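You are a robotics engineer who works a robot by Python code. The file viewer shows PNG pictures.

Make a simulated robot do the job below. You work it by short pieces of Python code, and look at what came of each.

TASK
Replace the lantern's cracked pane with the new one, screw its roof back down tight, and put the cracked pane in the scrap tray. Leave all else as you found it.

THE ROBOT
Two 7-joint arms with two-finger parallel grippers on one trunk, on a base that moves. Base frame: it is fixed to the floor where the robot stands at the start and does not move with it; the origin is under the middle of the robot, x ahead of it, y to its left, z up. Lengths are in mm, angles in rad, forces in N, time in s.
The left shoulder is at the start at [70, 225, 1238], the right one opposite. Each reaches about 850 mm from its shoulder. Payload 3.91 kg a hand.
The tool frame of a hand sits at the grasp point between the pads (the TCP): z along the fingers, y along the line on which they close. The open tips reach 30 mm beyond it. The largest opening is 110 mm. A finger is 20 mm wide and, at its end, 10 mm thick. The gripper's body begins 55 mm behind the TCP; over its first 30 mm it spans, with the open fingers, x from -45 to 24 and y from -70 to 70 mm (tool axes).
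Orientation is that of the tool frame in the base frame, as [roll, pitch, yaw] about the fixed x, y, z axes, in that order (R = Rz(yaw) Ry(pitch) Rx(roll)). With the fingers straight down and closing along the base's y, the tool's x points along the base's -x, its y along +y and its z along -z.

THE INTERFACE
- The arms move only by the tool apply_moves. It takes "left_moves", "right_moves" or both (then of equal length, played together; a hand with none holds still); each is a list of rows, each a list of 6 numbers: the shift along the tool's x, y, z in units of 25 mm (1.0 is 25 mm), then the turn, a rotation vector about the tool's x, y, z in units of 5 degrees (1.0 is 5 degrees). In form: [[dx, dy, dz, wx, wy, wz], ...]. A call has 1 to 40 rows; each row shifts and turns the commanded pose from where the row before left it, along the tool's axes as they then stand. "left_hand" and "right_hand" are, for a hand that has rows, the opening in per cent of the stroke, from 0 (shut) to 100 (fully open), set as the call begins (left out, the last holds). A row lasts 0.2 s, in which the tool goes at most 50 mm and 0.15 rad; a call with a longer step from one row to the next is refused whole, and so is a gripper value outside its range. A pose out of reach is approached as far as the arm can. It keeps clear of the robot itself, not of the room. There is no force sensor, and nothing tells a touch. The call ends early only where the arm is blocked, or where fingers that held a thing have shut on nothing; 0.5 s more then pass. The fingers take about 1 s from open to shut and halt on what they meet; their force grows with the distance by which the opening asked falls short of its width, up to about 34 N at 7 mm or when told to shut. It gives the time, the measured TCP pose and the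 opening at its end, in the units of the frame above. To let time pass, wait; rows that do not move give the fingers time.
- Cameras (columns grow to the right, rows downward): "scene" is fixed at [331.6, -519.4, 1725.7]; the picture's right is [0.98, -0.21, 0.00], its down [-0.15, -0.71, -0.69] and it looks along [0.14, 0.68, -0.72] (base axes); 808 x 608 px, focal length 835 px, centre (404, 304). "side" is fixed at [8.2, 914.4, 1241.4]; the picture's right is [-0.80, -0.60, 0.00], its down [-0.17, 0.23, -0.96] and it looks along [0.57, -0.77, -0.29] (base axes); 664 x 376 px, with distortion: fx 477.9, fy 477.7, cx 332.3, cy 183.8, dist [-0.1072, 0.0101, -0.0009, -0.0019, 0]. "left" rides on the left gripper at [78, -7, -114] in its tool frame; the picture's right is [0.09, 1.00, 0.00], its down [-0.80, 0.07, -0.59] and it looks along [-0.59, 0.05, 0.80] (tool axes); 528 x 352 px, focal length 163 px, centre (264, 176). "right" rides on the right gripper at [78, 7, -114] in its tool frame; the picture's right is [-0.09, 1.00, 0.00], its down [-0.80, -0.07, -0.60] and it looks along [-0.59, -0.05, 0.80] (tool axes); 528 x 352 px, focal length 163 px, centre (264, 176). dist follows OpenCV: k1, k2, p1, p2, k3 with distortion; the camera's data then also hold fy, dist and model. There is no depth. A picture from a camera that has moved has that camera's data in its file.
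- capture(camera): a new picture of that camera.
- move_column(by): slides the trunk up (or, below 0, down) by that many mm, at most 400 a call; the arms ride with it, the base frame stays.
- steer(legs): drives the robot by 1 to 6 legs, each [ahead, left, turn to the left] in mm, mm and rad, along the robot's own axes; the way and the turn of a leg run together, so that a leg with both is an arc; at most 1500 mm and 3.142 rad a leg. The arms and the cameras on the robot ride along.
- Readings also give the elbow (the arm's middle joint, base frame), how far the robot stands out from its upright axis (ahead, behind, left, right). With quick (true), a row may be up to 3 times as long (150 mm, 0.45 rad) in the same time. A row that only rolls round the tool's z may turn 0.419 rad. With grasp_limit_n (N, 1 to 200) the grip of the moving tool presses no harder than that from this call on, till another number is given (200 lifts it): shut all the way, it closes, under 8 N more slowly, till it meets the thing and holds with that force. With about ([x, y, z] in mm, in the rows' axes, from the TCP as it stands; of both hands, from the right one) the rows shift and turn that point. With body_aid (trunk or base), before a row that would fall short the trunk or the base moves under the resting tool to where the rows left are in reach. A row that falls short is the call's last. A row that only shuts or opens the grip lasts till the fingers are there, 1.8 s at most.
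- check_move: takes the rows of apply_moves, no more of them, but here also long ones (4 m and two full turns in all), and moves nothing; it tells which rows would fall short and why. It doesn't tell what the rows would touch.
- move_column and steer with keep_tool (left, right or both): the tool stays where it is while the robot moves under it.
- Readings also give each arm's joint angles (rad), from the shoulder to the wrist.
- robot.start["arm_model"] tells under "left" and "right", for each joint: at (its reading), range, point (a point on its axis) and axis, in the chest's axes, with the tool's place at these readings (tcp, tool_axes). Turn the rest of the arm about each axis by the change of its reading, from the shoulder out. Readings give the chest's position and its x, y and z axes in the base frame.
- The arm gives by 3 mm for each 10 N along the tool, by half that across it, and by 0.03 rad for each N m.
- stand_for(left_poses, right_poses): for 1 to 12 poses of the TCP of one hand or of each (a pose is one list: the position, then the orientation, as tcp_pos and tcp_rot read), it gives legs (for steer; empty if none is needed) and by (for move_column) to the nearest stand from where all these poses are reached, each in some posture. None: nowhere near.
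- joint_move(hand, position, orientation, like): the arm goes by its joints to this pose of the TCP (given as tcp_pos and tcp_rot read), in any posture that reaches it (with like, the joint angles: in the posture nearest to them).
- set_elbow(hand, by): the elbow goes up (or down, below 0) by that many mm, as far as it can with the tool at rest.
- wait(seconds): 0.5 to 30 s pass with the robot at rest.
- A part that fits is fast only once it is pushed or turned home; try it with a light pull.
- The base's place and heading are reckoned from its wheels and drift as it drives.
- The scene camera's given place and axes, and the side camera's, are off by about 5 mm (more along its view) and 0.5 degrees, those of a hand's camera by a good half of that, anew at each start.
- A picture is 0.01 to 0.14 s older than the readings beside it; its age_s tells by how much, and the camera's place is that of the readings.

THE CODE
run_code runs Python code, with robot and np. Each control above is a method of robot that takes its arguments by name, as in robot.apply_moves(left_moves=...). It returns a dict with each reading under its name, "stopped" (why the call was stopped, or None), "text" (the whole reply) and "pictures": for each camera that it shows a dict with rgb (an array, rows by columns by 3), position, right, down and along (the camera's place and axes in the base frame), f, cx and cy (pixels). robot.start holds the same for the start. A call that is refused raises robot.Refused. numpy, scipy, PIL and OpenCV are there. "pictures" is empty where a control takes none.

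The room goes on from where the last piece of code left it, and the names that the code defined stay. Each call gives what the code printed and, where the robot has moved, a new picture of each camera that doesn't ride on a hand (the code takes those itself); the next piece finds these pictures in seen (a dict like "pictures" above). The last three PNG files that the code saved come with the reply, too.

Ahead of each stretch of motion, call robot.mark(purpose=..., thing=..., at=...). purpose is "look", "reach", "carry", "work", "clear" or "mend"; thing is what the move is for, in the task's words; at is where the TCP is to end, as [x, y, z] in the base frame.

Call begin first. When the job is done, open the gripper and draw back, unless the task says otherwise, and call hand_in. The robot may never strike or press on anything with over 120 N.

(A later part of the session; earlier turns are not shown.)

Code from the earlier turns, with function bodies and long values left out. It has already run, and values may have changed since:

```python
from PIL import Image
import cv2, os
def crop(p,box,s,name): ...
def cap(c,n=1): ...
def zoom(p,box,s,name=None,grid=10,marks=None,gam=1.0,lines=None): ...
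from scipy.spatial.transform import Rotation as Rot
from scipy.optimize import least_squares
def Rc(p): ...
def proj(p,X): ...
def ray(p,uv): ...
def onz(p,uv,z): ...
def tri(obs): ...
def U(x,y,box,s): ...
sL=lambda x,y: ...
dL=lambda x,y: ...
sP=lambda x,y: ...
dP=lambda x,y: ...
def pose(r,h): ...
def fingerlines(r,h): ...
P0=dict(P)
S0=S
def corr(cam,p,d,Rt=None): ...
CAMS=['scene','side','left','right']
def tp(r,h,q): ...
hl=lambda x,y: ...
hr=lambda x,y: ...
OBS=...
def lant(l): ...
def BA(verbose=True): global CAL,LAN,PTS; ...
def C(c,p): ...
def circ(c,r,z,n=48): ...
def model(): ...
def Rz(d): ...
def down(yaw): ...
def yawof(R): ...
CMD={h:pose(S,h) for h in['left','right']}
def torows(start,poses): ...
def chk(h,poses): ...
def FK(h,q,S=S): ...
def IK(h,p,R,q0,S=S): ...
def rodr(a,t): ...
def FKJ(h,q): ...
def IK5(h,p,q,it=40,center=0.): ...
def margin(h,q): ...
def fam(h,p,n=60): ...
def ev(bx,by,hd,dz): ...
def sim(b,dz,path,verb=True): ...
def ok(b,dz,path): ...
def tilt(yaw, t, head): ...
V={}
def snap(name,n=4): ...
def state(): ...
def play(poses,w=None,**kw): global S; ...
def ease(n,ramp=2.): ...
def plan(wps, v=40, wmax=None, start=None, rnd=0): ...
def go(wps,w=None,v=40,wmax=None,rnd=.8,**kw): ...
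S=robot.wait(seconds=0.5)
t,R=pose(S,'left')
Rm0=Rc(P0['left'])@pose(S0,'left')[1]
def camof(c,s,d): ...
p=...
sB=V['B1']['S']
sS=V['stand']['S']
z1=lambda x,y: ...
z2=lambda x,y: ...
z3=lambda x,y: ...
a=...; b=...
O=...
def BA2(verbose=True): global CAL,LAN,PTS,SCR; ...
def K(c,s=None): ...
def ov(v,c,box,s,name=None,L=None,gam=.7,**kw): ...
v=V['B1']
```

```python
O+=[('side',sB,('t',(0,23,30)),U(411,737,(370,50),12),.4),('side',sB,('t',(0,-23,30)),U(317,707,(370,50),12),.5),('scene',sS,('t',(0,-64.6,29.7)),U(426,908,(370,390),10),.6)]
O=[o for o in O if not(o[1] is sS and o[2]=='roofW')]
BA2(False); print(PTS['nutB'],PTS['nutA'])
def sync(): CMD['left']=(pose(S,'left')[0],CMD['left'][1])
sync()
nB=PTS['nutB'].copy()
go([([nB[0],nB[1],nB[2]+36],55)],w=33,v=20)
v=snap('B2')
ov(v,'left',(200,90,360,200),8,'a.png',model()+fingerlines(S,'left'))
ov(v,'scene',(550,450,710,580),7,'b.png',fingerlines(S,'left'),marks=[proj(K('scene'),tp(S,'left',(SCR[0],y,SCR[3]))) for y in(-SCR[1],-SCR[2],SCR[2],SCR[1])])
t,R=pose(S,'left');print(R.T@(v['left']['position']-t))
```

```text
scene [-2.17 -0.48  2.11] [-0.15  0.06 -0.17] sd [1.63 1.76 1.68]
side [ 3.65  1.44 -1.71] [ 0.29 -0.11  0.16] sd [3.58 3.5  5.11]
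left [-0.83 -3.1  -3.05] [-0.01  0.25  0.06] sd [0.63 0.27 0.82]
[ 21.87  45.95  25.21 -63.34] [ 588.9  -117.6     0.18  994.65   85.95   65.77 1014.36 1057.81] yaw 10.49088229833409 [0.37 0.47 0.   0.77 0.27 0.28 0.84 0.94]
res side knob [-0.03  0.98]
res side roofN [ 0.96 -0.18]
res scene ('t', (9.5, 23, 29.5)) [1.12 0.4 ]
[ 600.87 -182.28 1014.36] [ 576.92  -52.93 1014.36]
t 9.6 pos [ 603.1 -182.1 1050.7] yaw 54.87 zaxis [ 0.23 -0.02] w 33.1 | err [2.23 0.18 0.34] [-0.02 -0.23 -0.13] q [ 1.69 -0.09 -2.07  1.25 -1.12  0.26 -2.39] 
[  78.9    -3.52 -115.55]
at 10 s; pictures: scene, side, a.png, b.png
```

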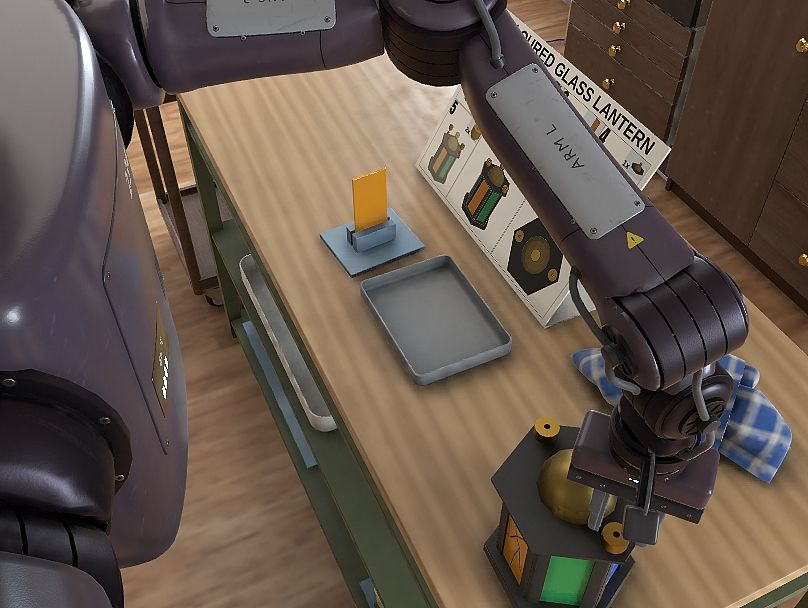

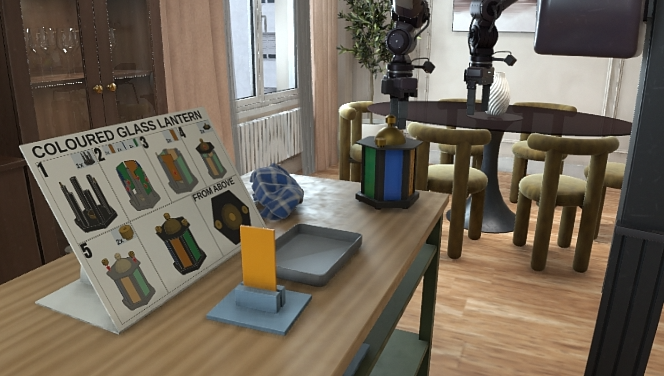

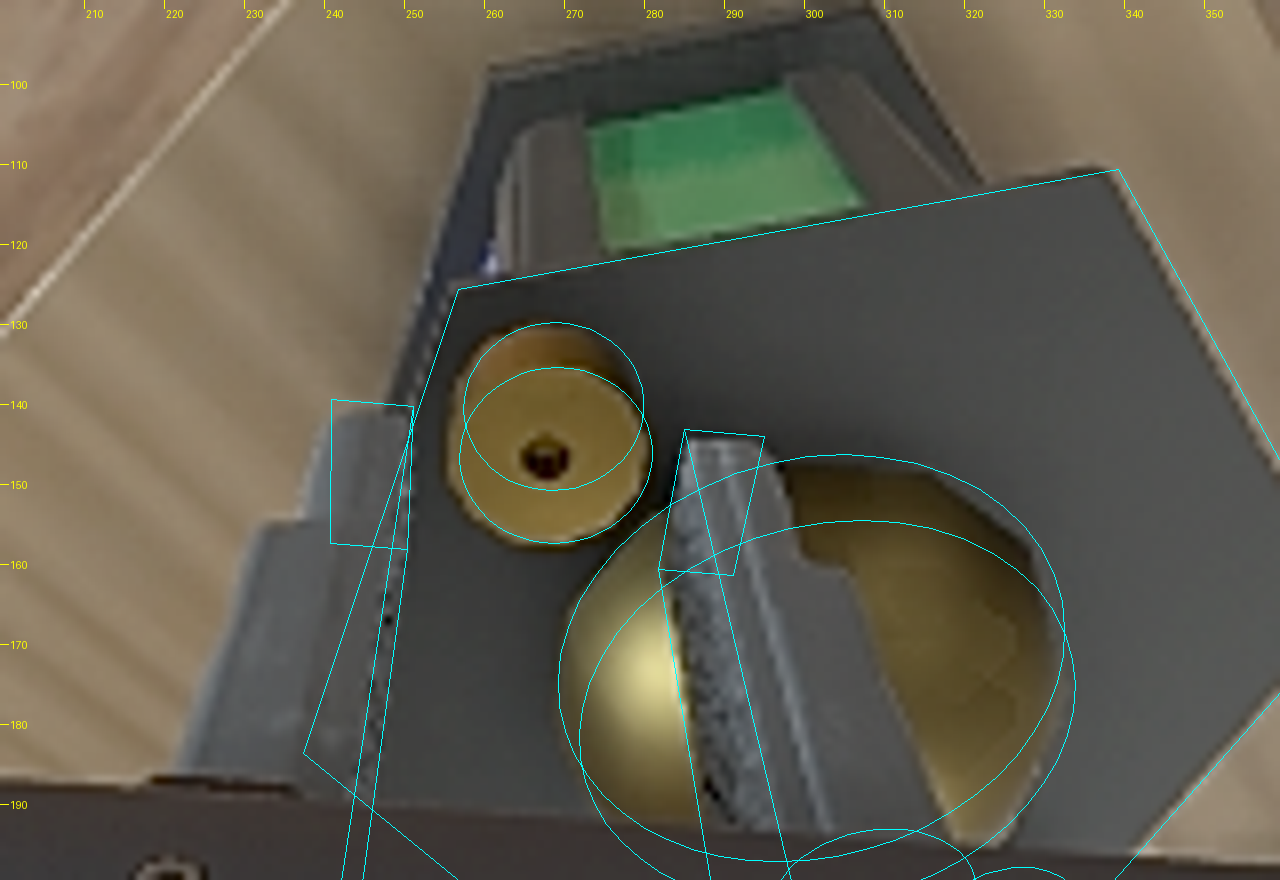

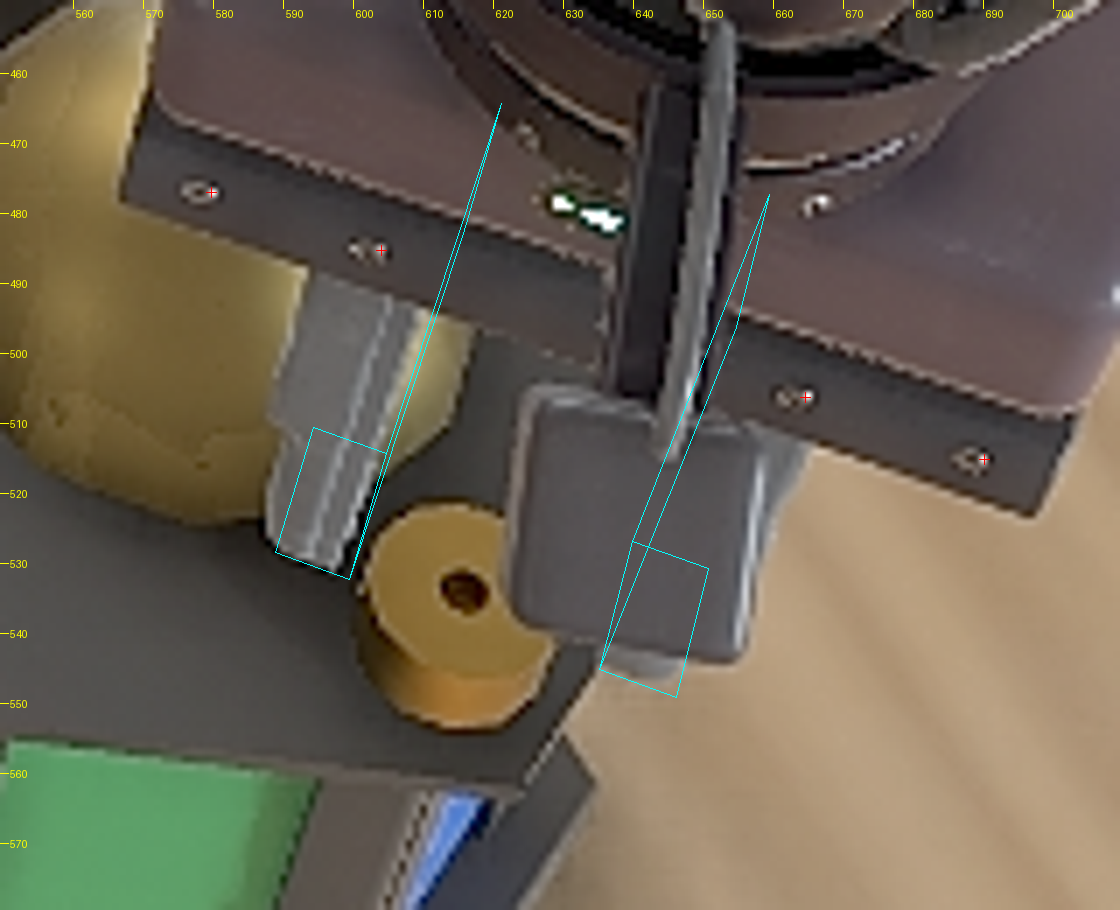

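```python
def cs(p,R,w): return {'left_tcp_pos':np.array(p,float),'left_tcp_rot':Rot.from_matrix(R).as_euler('xyz'),'left_width':w}
def snap(name,n=4):
    V[name]={c:cap(c,n) for c in['scene','side','left']}; V[name]['R']=S; V[name]['S']=cs(*CMD['left'],S['left_width']); V[name]['S']['name']=name; return V[name]
new={'stand':cs(pose(sS,'left')[0]+[-3.4,2.8,-1],pose(sS,'left')[1],110.2),'B1':cs([598.6,-182.2,1097],down(55),36),'B2':cs(*CMD['left'],33.1)}
for k in new:
    old=V[k]['S']; V[k]['R']=old; V[k]['S']=new[k]; new[k]['name']=k
    O=[(o[0],new[k],*o[2:]) if o[1] is old else o for o in O]
s2=new['B2']; z4=lambda x,y:U(x,y,(200,90),8); z5=lambda x,y:U(x,y,(550,450),7)
O+=[('left',s2,'nutB',z4(546,458),.25),('left',s2,'roofS',z4(450,286),.5),('left',s2,'roofSW',z4(1110,165),.4)]
for i,a in enumerate([(972,461),(794,397),(368,250),(200,191)]): O.append(('scene',s2,('s',i),z5(*a),.3))
O.append(('scene',s2,('t',(9.5,21.5,29.5)),z5(305,561),.6))
def shifted(s,d):
    p,R=pose(s,'left'); return cs(p+d[:3],Rot.from_rotvec(d[3:]).as_matrix()@R,s['left_width'])
def BA3(verbose=True):
    global CAL,LAN,PTS,SCR,DV
    l0=np.array([590,-118,.18,995,86,66,1015,1059.])
    keys=sorted({o[2] for o in O if isinstance(o[2],str)}-set(lant(l0)))
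    views={o[1]['name']:o[1] for o in O if o[1] is not None}; vn=list(views); n0=30+3*len(keys)
    X0=[tri([(camof(o[0],o[1],np.zeros(6)),o[3]) for o in O if o[2]==k])[0] for k in keys]
    x0=np.r_[np.zeros(18),22,46,25,-63,l0,np.ravel(X0),np.zeros(6*len(vn))]
    sig=np.r_[[5,5,8,.008,.008,.008]*2,[2.5,2.5,3,.005,.005,.005]]; sv=np.tile([.6,.6,.6,.003,.003,.003],len(vn))
    def res(x):
        pts=lant(x[22:30]); pts.update({k:x[30+3*i:33+3*i] for i,k in enumerate(keys)})
        scr=[(x[18],y,x[21]) for y in(-x[19],-x[20],x[20],x[19])]
        ss={k:shifted(views[k],x[n0+6*i:n0+6*i+6]) for i,k in enumerate(vn)}; ps={k:pose(ss[k],'left') for k in vn}
        r=[x[:18]/sig,x[n0:]/sv]; cache={}
        for c,s,k,uv,sg in O:
            i=CAMS.index(c); nm=s['name'] if s else None; key=(c,nm if c=='left' else 0)
            if key not in cache: cache[key]=camof(c,ss.get(nm),x[6*i:6*i+6])
            X=pts[k] if isinstance(k,str) else ps[nm][0]+ps[nm][1]@np.array(k[1] if k[0]=='t' else scr[k[1]])
            r.append((proj(cache[key],X)-uv)/sg)
        return np.concatenate(r)
    s=least_squares(res,x0,x_scale='jac',loss='soft_l1',f_scale=2,max_nfev=15); x=s.x
    sd=np.sqrt(np.diag(np.linalg.inv(s.jac.T@s.jac)))
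    CAL={c:x[6*i:6*i+6] for i,c in enumerate(CAMS[:3])}; LAN=x[22:30]; SCR=x[18:22]
    PTS=lant(LAN); PTS.update({k:x[30+3*i:33+3*i] for i,k in enumerate(keys)})
    DV={k:x[n0+6*i:n0+6*i+6] for i,k in enumerate(vn)}
    for i,c in enumerate(CAMS[:3]): print(c,CAL[c][:3],np.degrees(CAL[c][3:]),'sd',sd[6*i:6*i+3])
    print(SCR,LAN,'yaw',np.degrees(LAN[2]),sd[22:30])
    for k in vn: print(k,DV[k][:3],np.degrees(DV[k][3:]))
    if verbose:
        for k,v in PTS.items(): print(k,v)
    for o,e in zip(O,s.fun[18+len(sv):].reshape(-1,2)):
        if np.abs(e).max()>1.8: print('res',o[0],o[1] and o[1]['name'],o[2],e*o[4])
BA3(False); print(PTS['nutB'],PTS['nutA'],CMD['left'][0])
print(S['text'])
```

```text
scene [-3.56 -3.62 -3.6 ] [-0.04  0.12 -0.26] sd [1.98 2.19 2.96]
side [ 3.55  2.01 -7.59] [ 0.32 -0.12  0.22] sd [3.71 3.69 6.17]
left [-0.68 -3.25 -3.49] [0.01 0.24 0.07] sd [0.71 0.31 0.92]
[ 21.44  46.42  25.5  -63.23] [ 587.79 -117.19    0.18  994.1    86.53   66.25 1014.1  1058.  ] yaw 10.423635361527186 [0.58 0.69 0.   0.93 0.38 0.34 0.95 1.04]
B1 [-0.96  0.14 -0.19] [-0.03  0.32 -0.01]
stand [ 0.88 -1.21  0.09] [ 0.07 -0.1   0.01]
B2 [0.04 0.76 0.01] [ 0.06 -0.09 -0.14]
res scene None roofS [-0.73  0.34]
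res scene B1 ('t', (9.5, 23, 29.5)) [1.17 0.5 ]
res left stand baseB [1.09 0.08]
[ 599.78 -182.35 1014.1 ] [ 575.81  -52.03 1014.1 ] [ 600.87 -182.28 1050.36]
time_s: 9.6
left_tcp_pos: [603.1, -182.1, 1050.7]
left_tcp_rot: [-3.138, 0.002, -2.184]
left_width: 33.1
left_joint angles: [1.691, -0.091, -2.066, 1.251, -1.117, 0.26, -2.389]
left_elbow: [473.3, 54.5, 1429.4]
right_tcp_pos: [489.4, -460.9, 1070.0]
right_tcp_rot: [3.14, -0.003, -3.132]
right_width: 109.8
right_joint angles: [-0.778, 2.063, 0.34, 2.105, -0.974, 0.058, 2.395]
right_elbow: [300.5, -609.2, 1495.5]
left joints allow a turn about the tool's z of: [1.047, -5.585]
trunk travel left (down, up): [-899.0, 41.0]
robot x, y, heading: [111.9, -126.5, 0.007]
stands out: [552.0, 265.0, 282.0, 570.0]
chest position: [114.4, -128.5, 1404.0]
chest axes: [[0.9999, 0.0091, -0.0041], [-0.0091, 1.0, 0.002], [0.0041, -0.0019, 1.0]]
at 10 s; pictures: none, as the robot has not moved
```

```python
def gray(p): return cv2.cvtColor(p['rgb'],cv2.COLOR_RGB2GRAY).astype(np.float32)
def track(p0,p1,uv,h=8):
    a,b=gray(p0),gray(p1); u,v=int(round(uv[0])),int(round(uv[1])); T=a[v-h:v+h+1,u-h:u+h+1]; m=12
    W=b[v-h-m:v+h+m+1,u-h-m:u+h+m+1]; r=cv2.matchTemplate(W,T,cv2.TM_CCOEFF_NORMED); j,i=np.unravel_index(r.argmax(),r.shape)
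    M=np.float32([[1,0,i],[0,1,j]])
    try: cc,M=cv2.findTransformECC(T,W,M,cv2.MOTION_TRANSLATION,(3,50,1e-5),None,1)
    except Exception: cc=0
    return np.array([M[0,2]-m,M[1,2]-m,cc])
FE={'nutA':(546.5,426),'nutB':(616,533.5),'W':(490.5,478),'SW':(531,551),'base':(484,546),'crack':(516,545)}
def moved(v,ref=None):
    print({k:track(ref or P0['scene'],v['scene'],uv).round(2).tolist() for k,uv in FE.items()})
def grip(w,n=None):
    kw={'grasp_limit_n':n} if n else {}
    play([CMD['left']],w,**kw)
def turnposes(y1,dz=0,wmax=22,start=None,y0=None,dxy=(0,0)):
    p,R=start or CMD['left']; y0=yawof(R)%360 if y0 is None else y0
    n=int(np.ceil(abs(y1-y0)/wmax+1.5))
    return [(p+np.array([dxy[0],dxy[1],dz])*s,down(y0+(y1-y0)*s)) for s in ease(n,1.5)]
nB=np.array([600.0,-182.8,1014.1])
go([(nB+[0,0,19],55)],v=10)
grip(0,30)
v=snap('B3'); moved(v)
robot.mark(purpose='work',thing="unscrew the first nut of the lantern's roof",at=[600,-183,1033])
play(turnposes(100,.15,wmax=12))
v=snap('B4'); moved(v)
a=ov(V['B3'],'left',(200,100,360,200),7,None,model());b=ov(v,'left',(200,100,360,200),7,None,model())
Image.fromarray(np.vstack([a,b])).save('a.png')
ov(v,'scene',(480,400,720,608),5,'b.png',model())
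```

```text
t 10.7 pos [ 601.3 -181.1 1033.7] yaw 54.87 zaxis [ 0.23 -0.02] w 33.1 | err [1.3 1.7 0.6] [-0.02 -0.23 -0.13] q [ 1.66 -0.11 -2.09  1.23 -1.1   0.25 -2.39] 
t 11.7 pos [ 600.8 -180.9 1033.7] yaw 54.87 zaxis [0.19 0.01] w 24.7 | err [0.8 1.9 0.6] [ 0.01 -0.19 -0.13] q [ 1.66 -0.11 -2.09  1.22 -1.1   0.25 -2.4 ] 
{'nutA': [-0.01, -0.02, 1.0], 'nutB': [-3.11, 4.88, 0.0], 'W': [0.04, 0.01, 0.99], 'SW': [0.01, -0.01, 0.99], 'base': [-0.01, 0.02, 1.0], 'crack': [0.04, -0.03, 0.99]}
t 13.3 pos [ 600.8 -182.1 1034.3] yaw 100.02 zaxis [-0.01  0.23] w 24.7 | err [0.8  0.7  1.05] [0.23 0.01 0.02] q [ 1.56 -0.07 -1.94  1.18 -1.23  0.13 -1.7 ] 
{'nutA': [-0.0, -0.02, 1.0], 'nutB': [1.44, -0.47, 0.4], 'W': [0.04, 0.02, 1.0], 'SW': [0.04, 0.02, 0.99], 'base': [-0.01, -0.02, 1.0], 'crack': [0.03, -0.01, 0.99]}
at 13 s; pictures: scene, side, a.png, b.png
```

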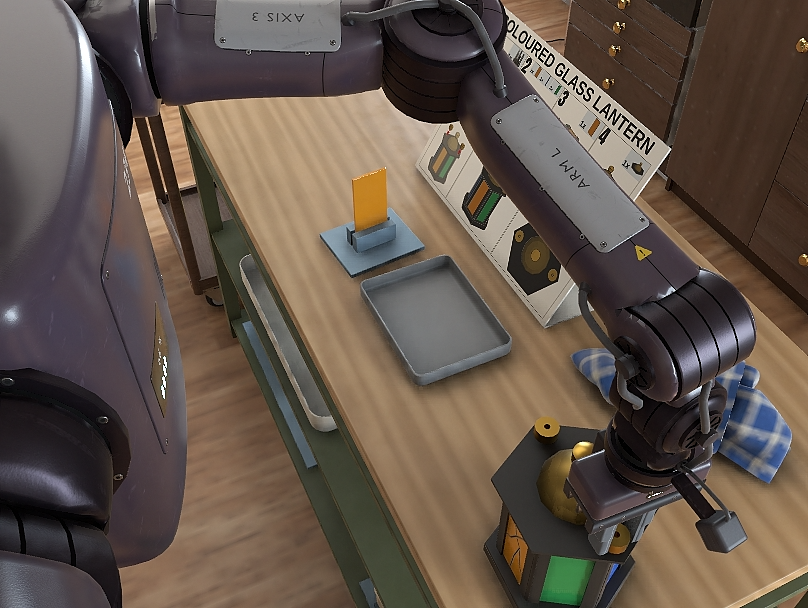

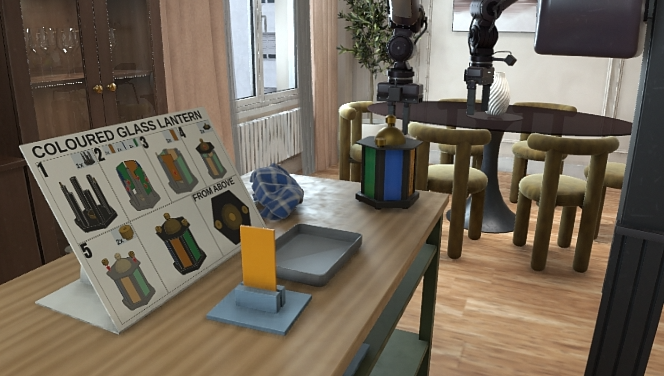

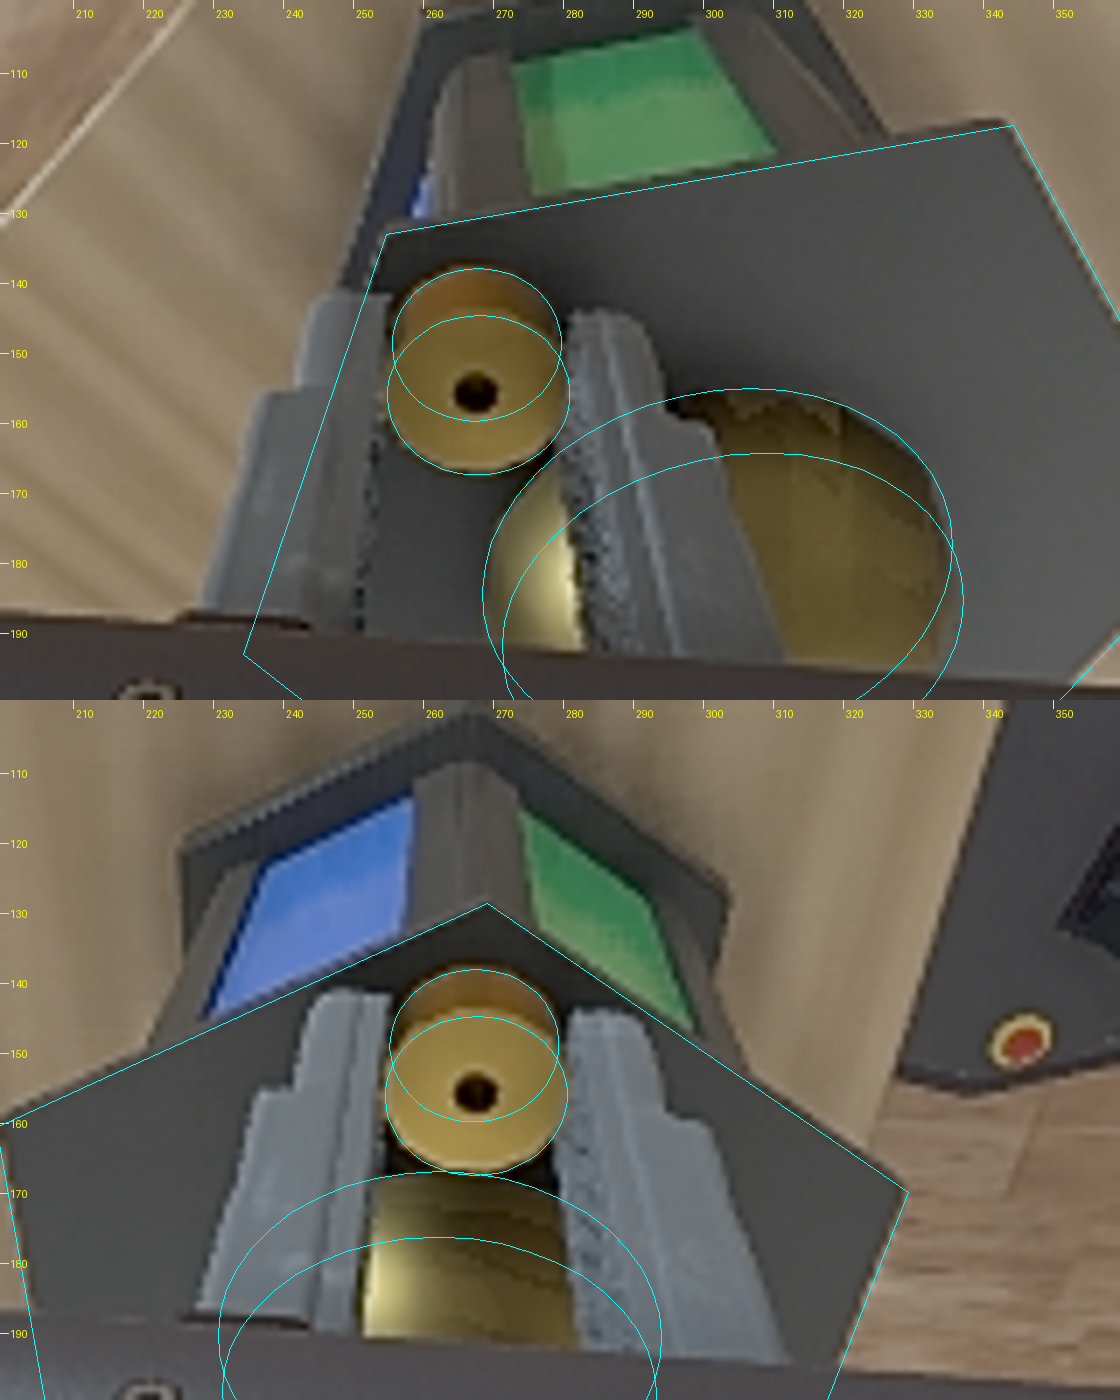

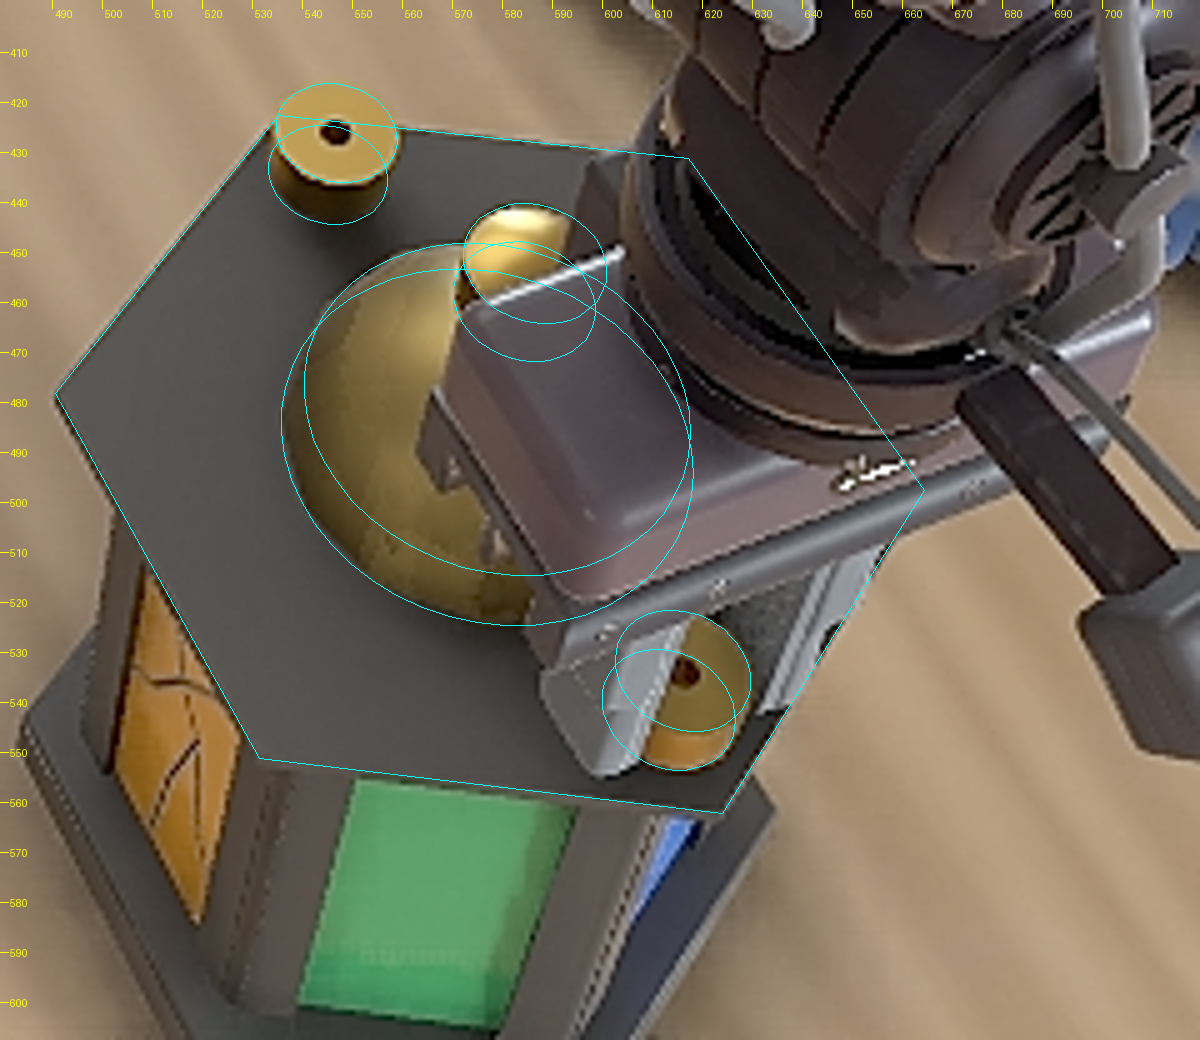

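```python
play(turnposes(325,.8))
print(S['text'].split('left joints allow')[1].split('\n')[0] if 'left joints allow' in S['text'] else '')
v=snap('B5'); moved(v)
print(track(V['B3']['left'],V['B4']['left'],(267.5,156),7),track(V['B3']['left'],v['left'],(267.5,156),7))
ov(v,'left',(200,100,360,200),7,'a.png',model())
a=ov(v,'scene',(580,500,660,580),10,None);b=zoom(P0['scene'],(580,500,660,580),10,gam=.7)
Image.fromarray(np.hstack([a,b])).save('b.png')
```

```text
t 16.0 pos [ 600.4 -183.2 1035. ] yaw 325.02 zaxis [-0.1  -0.04] w 24.1 | err [ 0.4  -0.4   0.95] [-0.04  0.1   0.02] q [ 1.53 -0.06 -1.89  1.16 -1.26  0.09  2.19] 
 a turn about the tool's z of: [5.76, -0.873]
{'nutA': [-12.63, -4.88, 0.17], 'nutB': [-6.85, -4.47, 0.4], 'W': [0.07, 0.01, 0.99], 'SW': [0.08, 0.07, 0.99], 'base': [-0.02, 0.0, 1.0], 'crack': [0.05, 0.04, 0.98]}
[0.02 0.06 0.97] [-0.21  1.25  0.96]
at 16 s; pictures: scene, side, a.png, b.png
```

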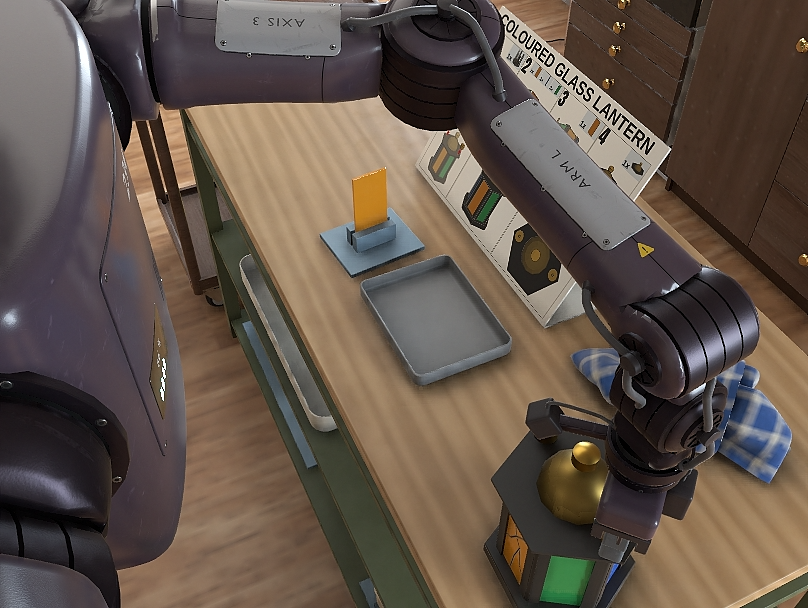

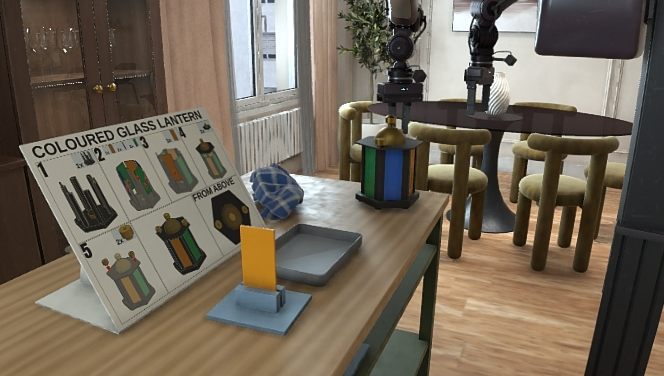

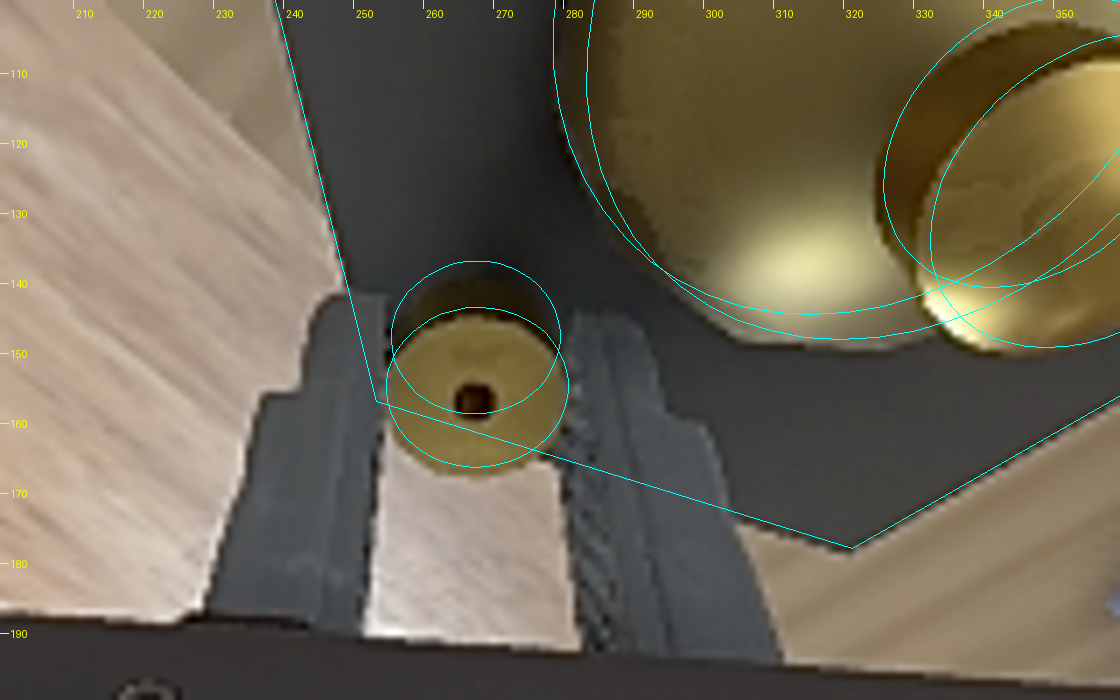

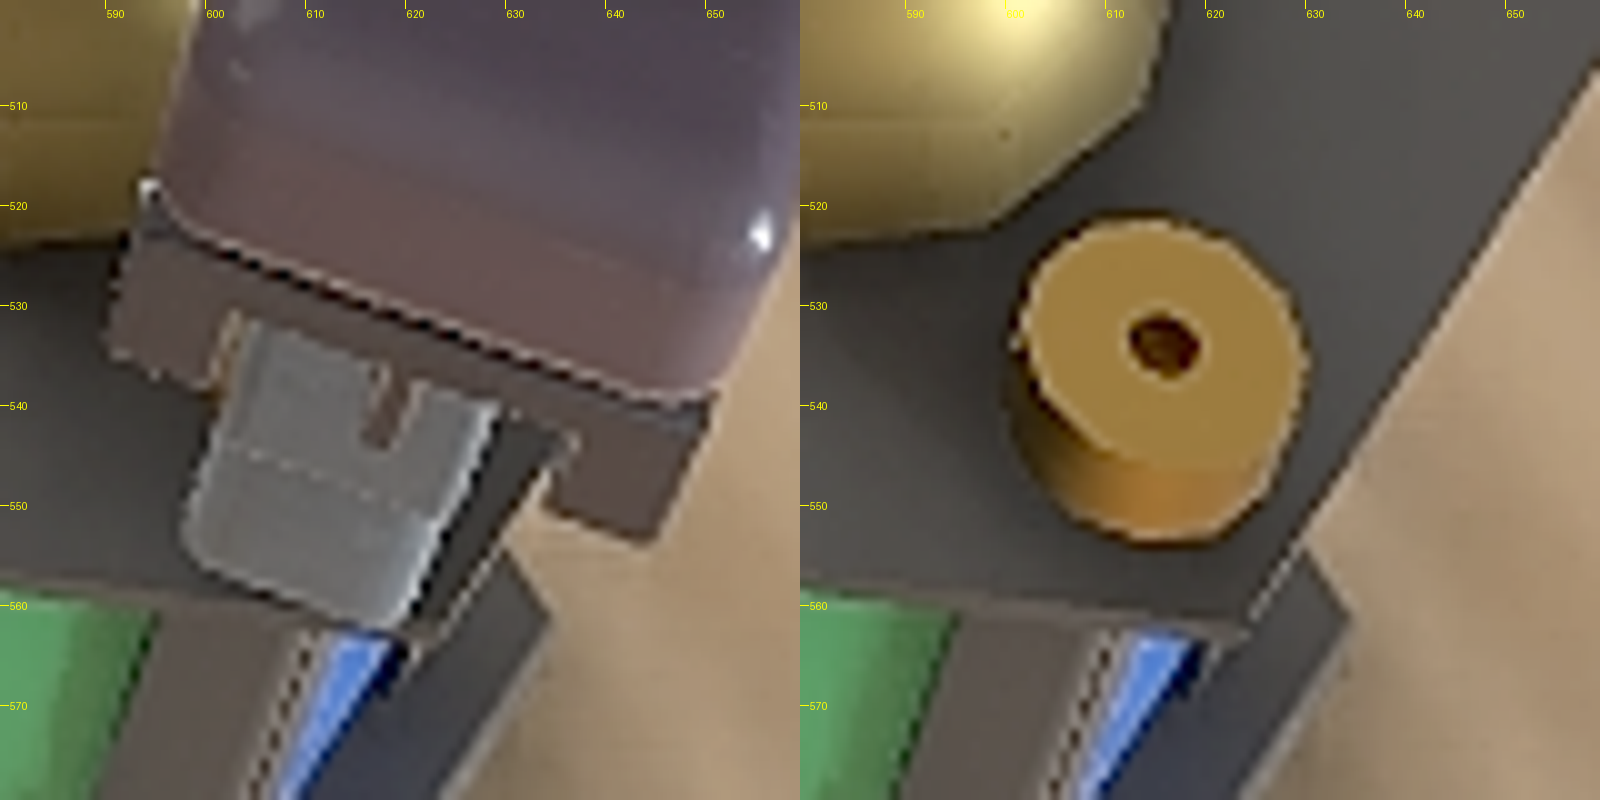

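```python
def rewind(y1,target,hop=12,w=33):
    p,R=CMD['left']; y0=yawof(R)%360; n=int(np.ceil(abs(y1-y0)/22+1.5)); ps=[(p,R)]
    for s in ease(n,1.5):
        ps.append((p+(np.array(target)-p)*s+[0,0,hop*min(1,1.25*np.sin(np.pi*s))],down(y0+(y1-y0)*s)))
    play(ps,w)
def blob(p,uv,r=6):
    u,v=int(round(uv[0])),int(round(uv[1])); a=p['rgb'][v-r:v+r+1,u-r:u+r+1,0].astype(float)
    yy,xx=np.mgrid[-r:r+1,-r:r+1]; m=xx**2+yy**2<=r*r; ring=m&(xx**2+yy**2>(r-1.5)**2)
    hi=np.median(a[ring]); lo=a[m].min(); wt=np.clip((hi-a)/(hi-lo)*1.6-.3,0,1)*m
    return np.array([u+(wt*xx).sum()/wt.sum(),v+(wt*yy).sum()/wt.sum()])
try:
    rewind(50,nB+[0,0,20])
except robot.Refused as e: print('refused',e)
v=snap('B6'); moved(v)
for k in['B3','B4','B5','B6']: print(k,blob(V[k]['left'],(267.5,156.5)),proj(K('left',V[k]['S']),nB))
ov(v,'left',(200,100,360,200),7,'a.png',model())
a=ov(v,'scene',(580,500,660,580),10,None);b=zoom(P0['scene'],(580,500,660,580),10,gam=.7)
Image.fromarray(np.hstack([a,b])).save('b.png')
```

```text
refused row 3 steps farther than a row can; nothing moved
{'nutA': [-14.06, -4.98, 0.18], 'nutB': [-6.87, -4.48, 0.39], 'W': [0.06, 0.0, 0.99], 'SW': [0.07, 0.08, 0.99], 'base': [-0.02, 0.01, 1.0], 'crack': [0.05, 0.06, 0.98]}
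B3 [267.52 155.8 ] [267.43 156.23]
B4 [267.54 155.79] [267.43 156.16]
B5 [267.38 156.98] [267.41 155.74]
B6 [267.38 156.99] [267.41 155.74]
at 16 s; pictures: scene, side, a.png, b.png
```

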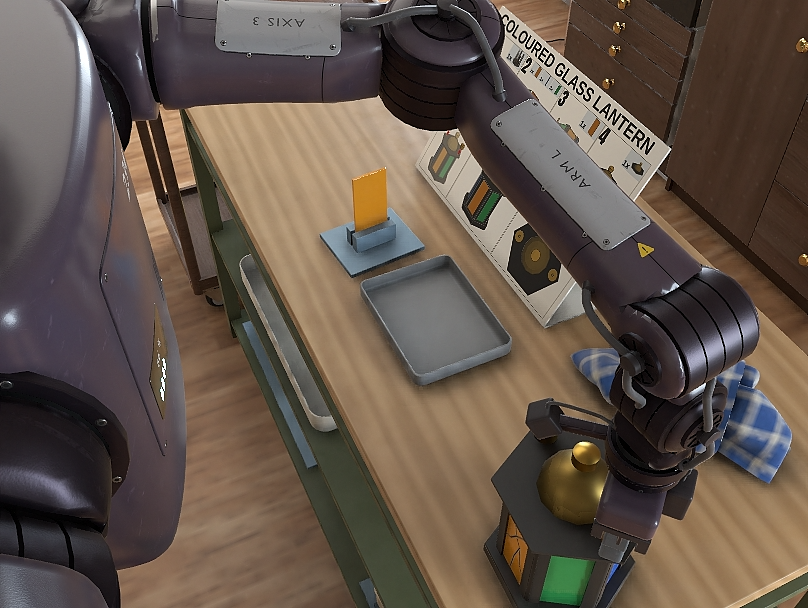

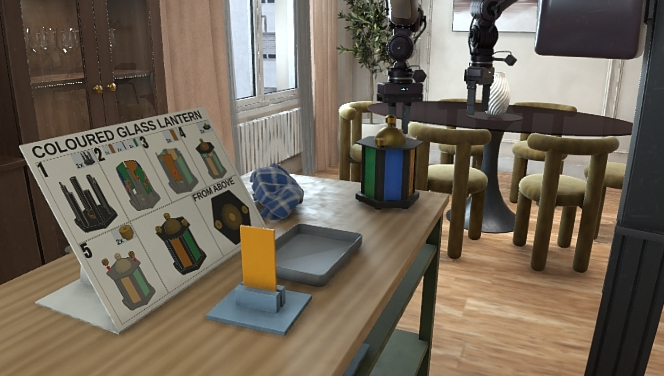

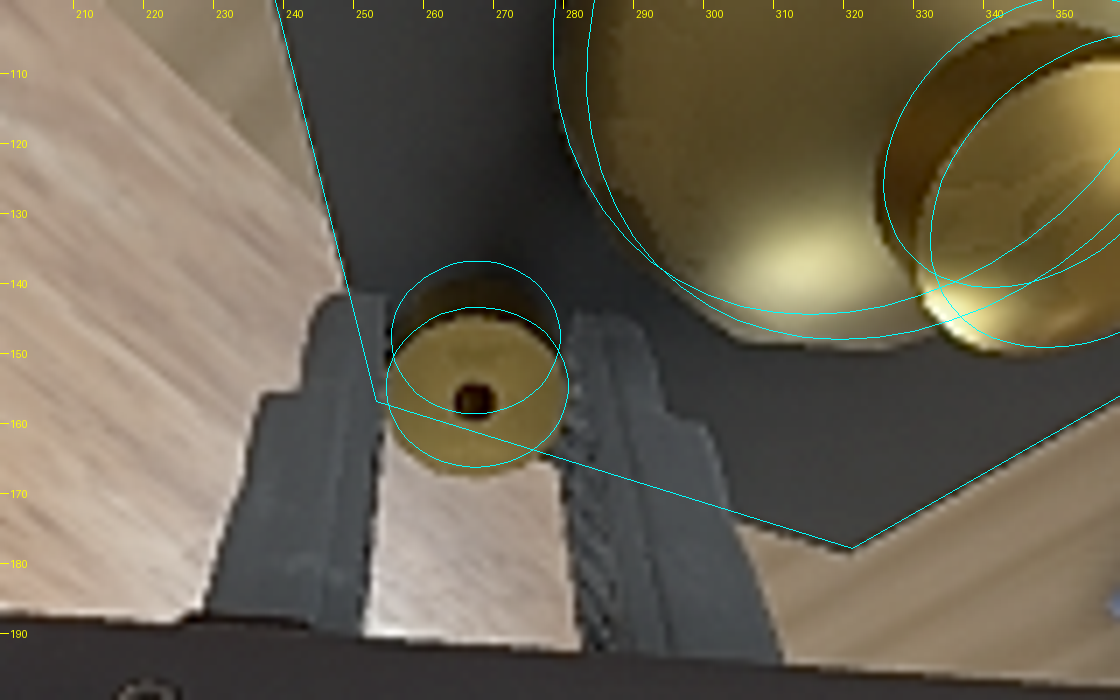

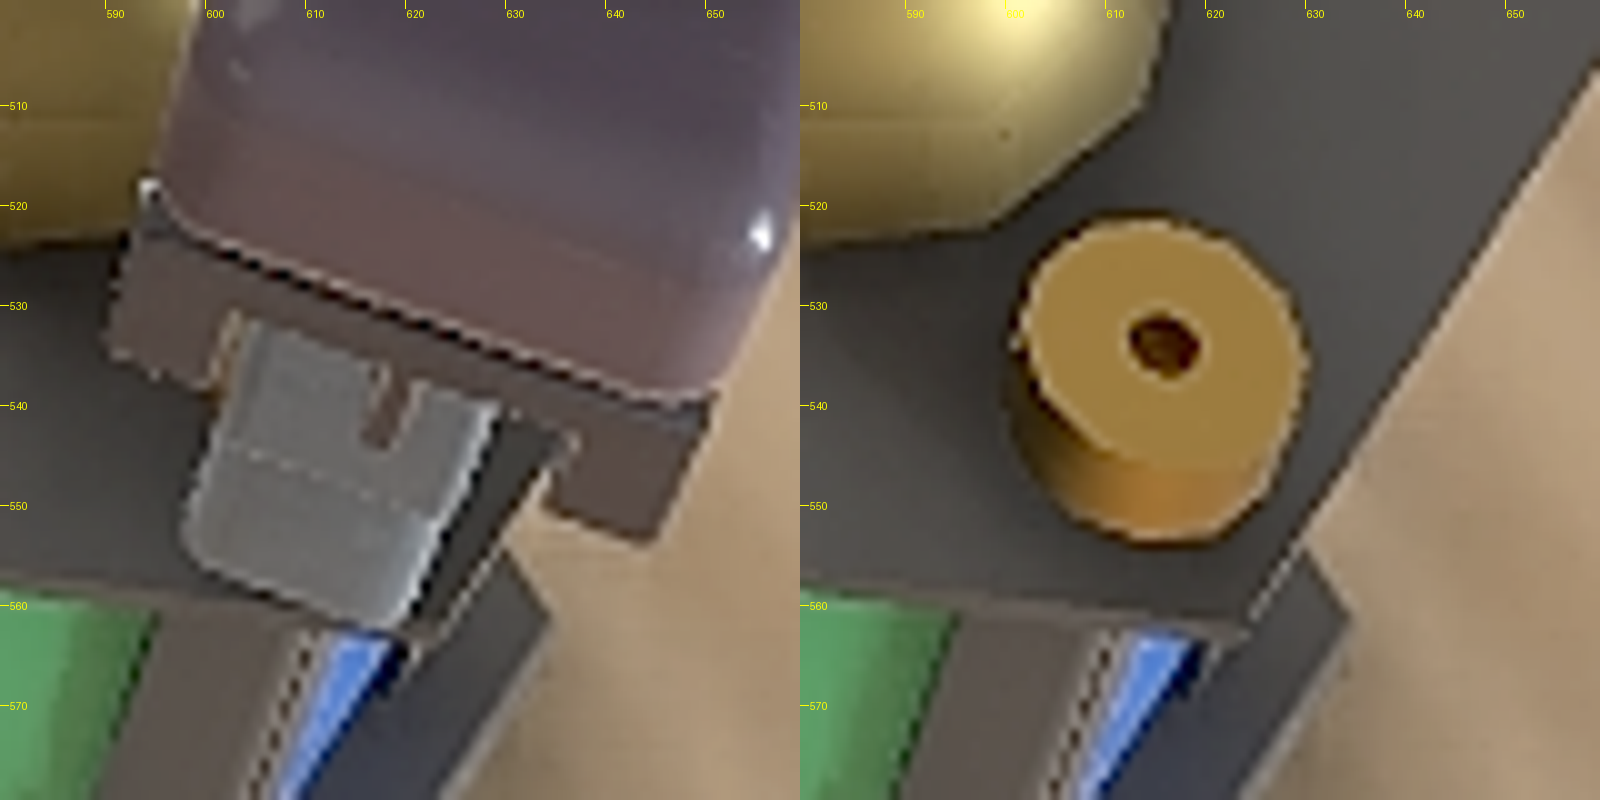

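```python
def rewind(y1,target,hop=12,w=33):
    p,R=CMD['left']; y0=yawof(R)%360; sg=np.sign(y1-y0); target=np.array(target,float); up=np.array([0,0,hop])
    ps=[(p,R),(p+up/2,down(y0+sg*5)),(p+up,down(y0+sg*13.4))]
    a,b=y0+sg*13.4,y1-sg*13.4; n=int(np.ceil(abs(b-a)/23.5))
    ps+=[(p+up,down(a+(b-a)*(i+1)/n)) for i in range(n)]
    ps+=[((p+up+target)/2,down(y1-sg*5)),(target,down(y1))]
    play(ps,w)
rewind(50,nB+[0,0,20])
v=snap('B6'); moved(v)
for k in['B3','B4','B5','B6']: print(k,blob(V[k]['left'],(267.5,156.5)),proj(K('left',V[k]['S']),nB))
ov(v,'left',(200,100,360,200),7,'a.png',model())
a=ov(v,'scene',(580,500,660,580),10,None);b=zoom(P0['scene'],(580,500,660,580),10,gam=.7)
Image.fromarray(np.hstack([a,b])).save('b.png')
print(blob(P0['scene'],(616,534),7),blob(v['scene'],(616,534),7))
```

```text
t 19.9 pos [ 603.4 -183.  1035.8] yaw 49.77 zaxis [0.01 0.07] w 33.1 | err [ 3.4 -0.2  1.7] [ 0.07 -0.01 -0.23] q [ 1.74 -0.15 -2.21  1.25 -0.98  0.35 -2.4 ] 
{'nutA': [-0.02, -0.0, 1.0], 'nutB': [-2.0, -0.5, 0.24], 'W': [0.03, 0.01, 1.0], 'SW': [0.05, 0.09, 0.99], 'base': [-0.01, 0.05, 1.0], 'crack': [0.03, 0.04, 0.99]}
B3 [267.52 155.8 ] [267.43 156.23]
B4 [267.54 155.79] [267.43 156.16]
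B5 [267.38 156.98] [267.41 155.74]
B6 [268.97 155.2 ] [267.41 155.72]
[615.93 533.98] [611.78 533.51]
at 20 s; pictures: scene, side, a.png, b.png
```

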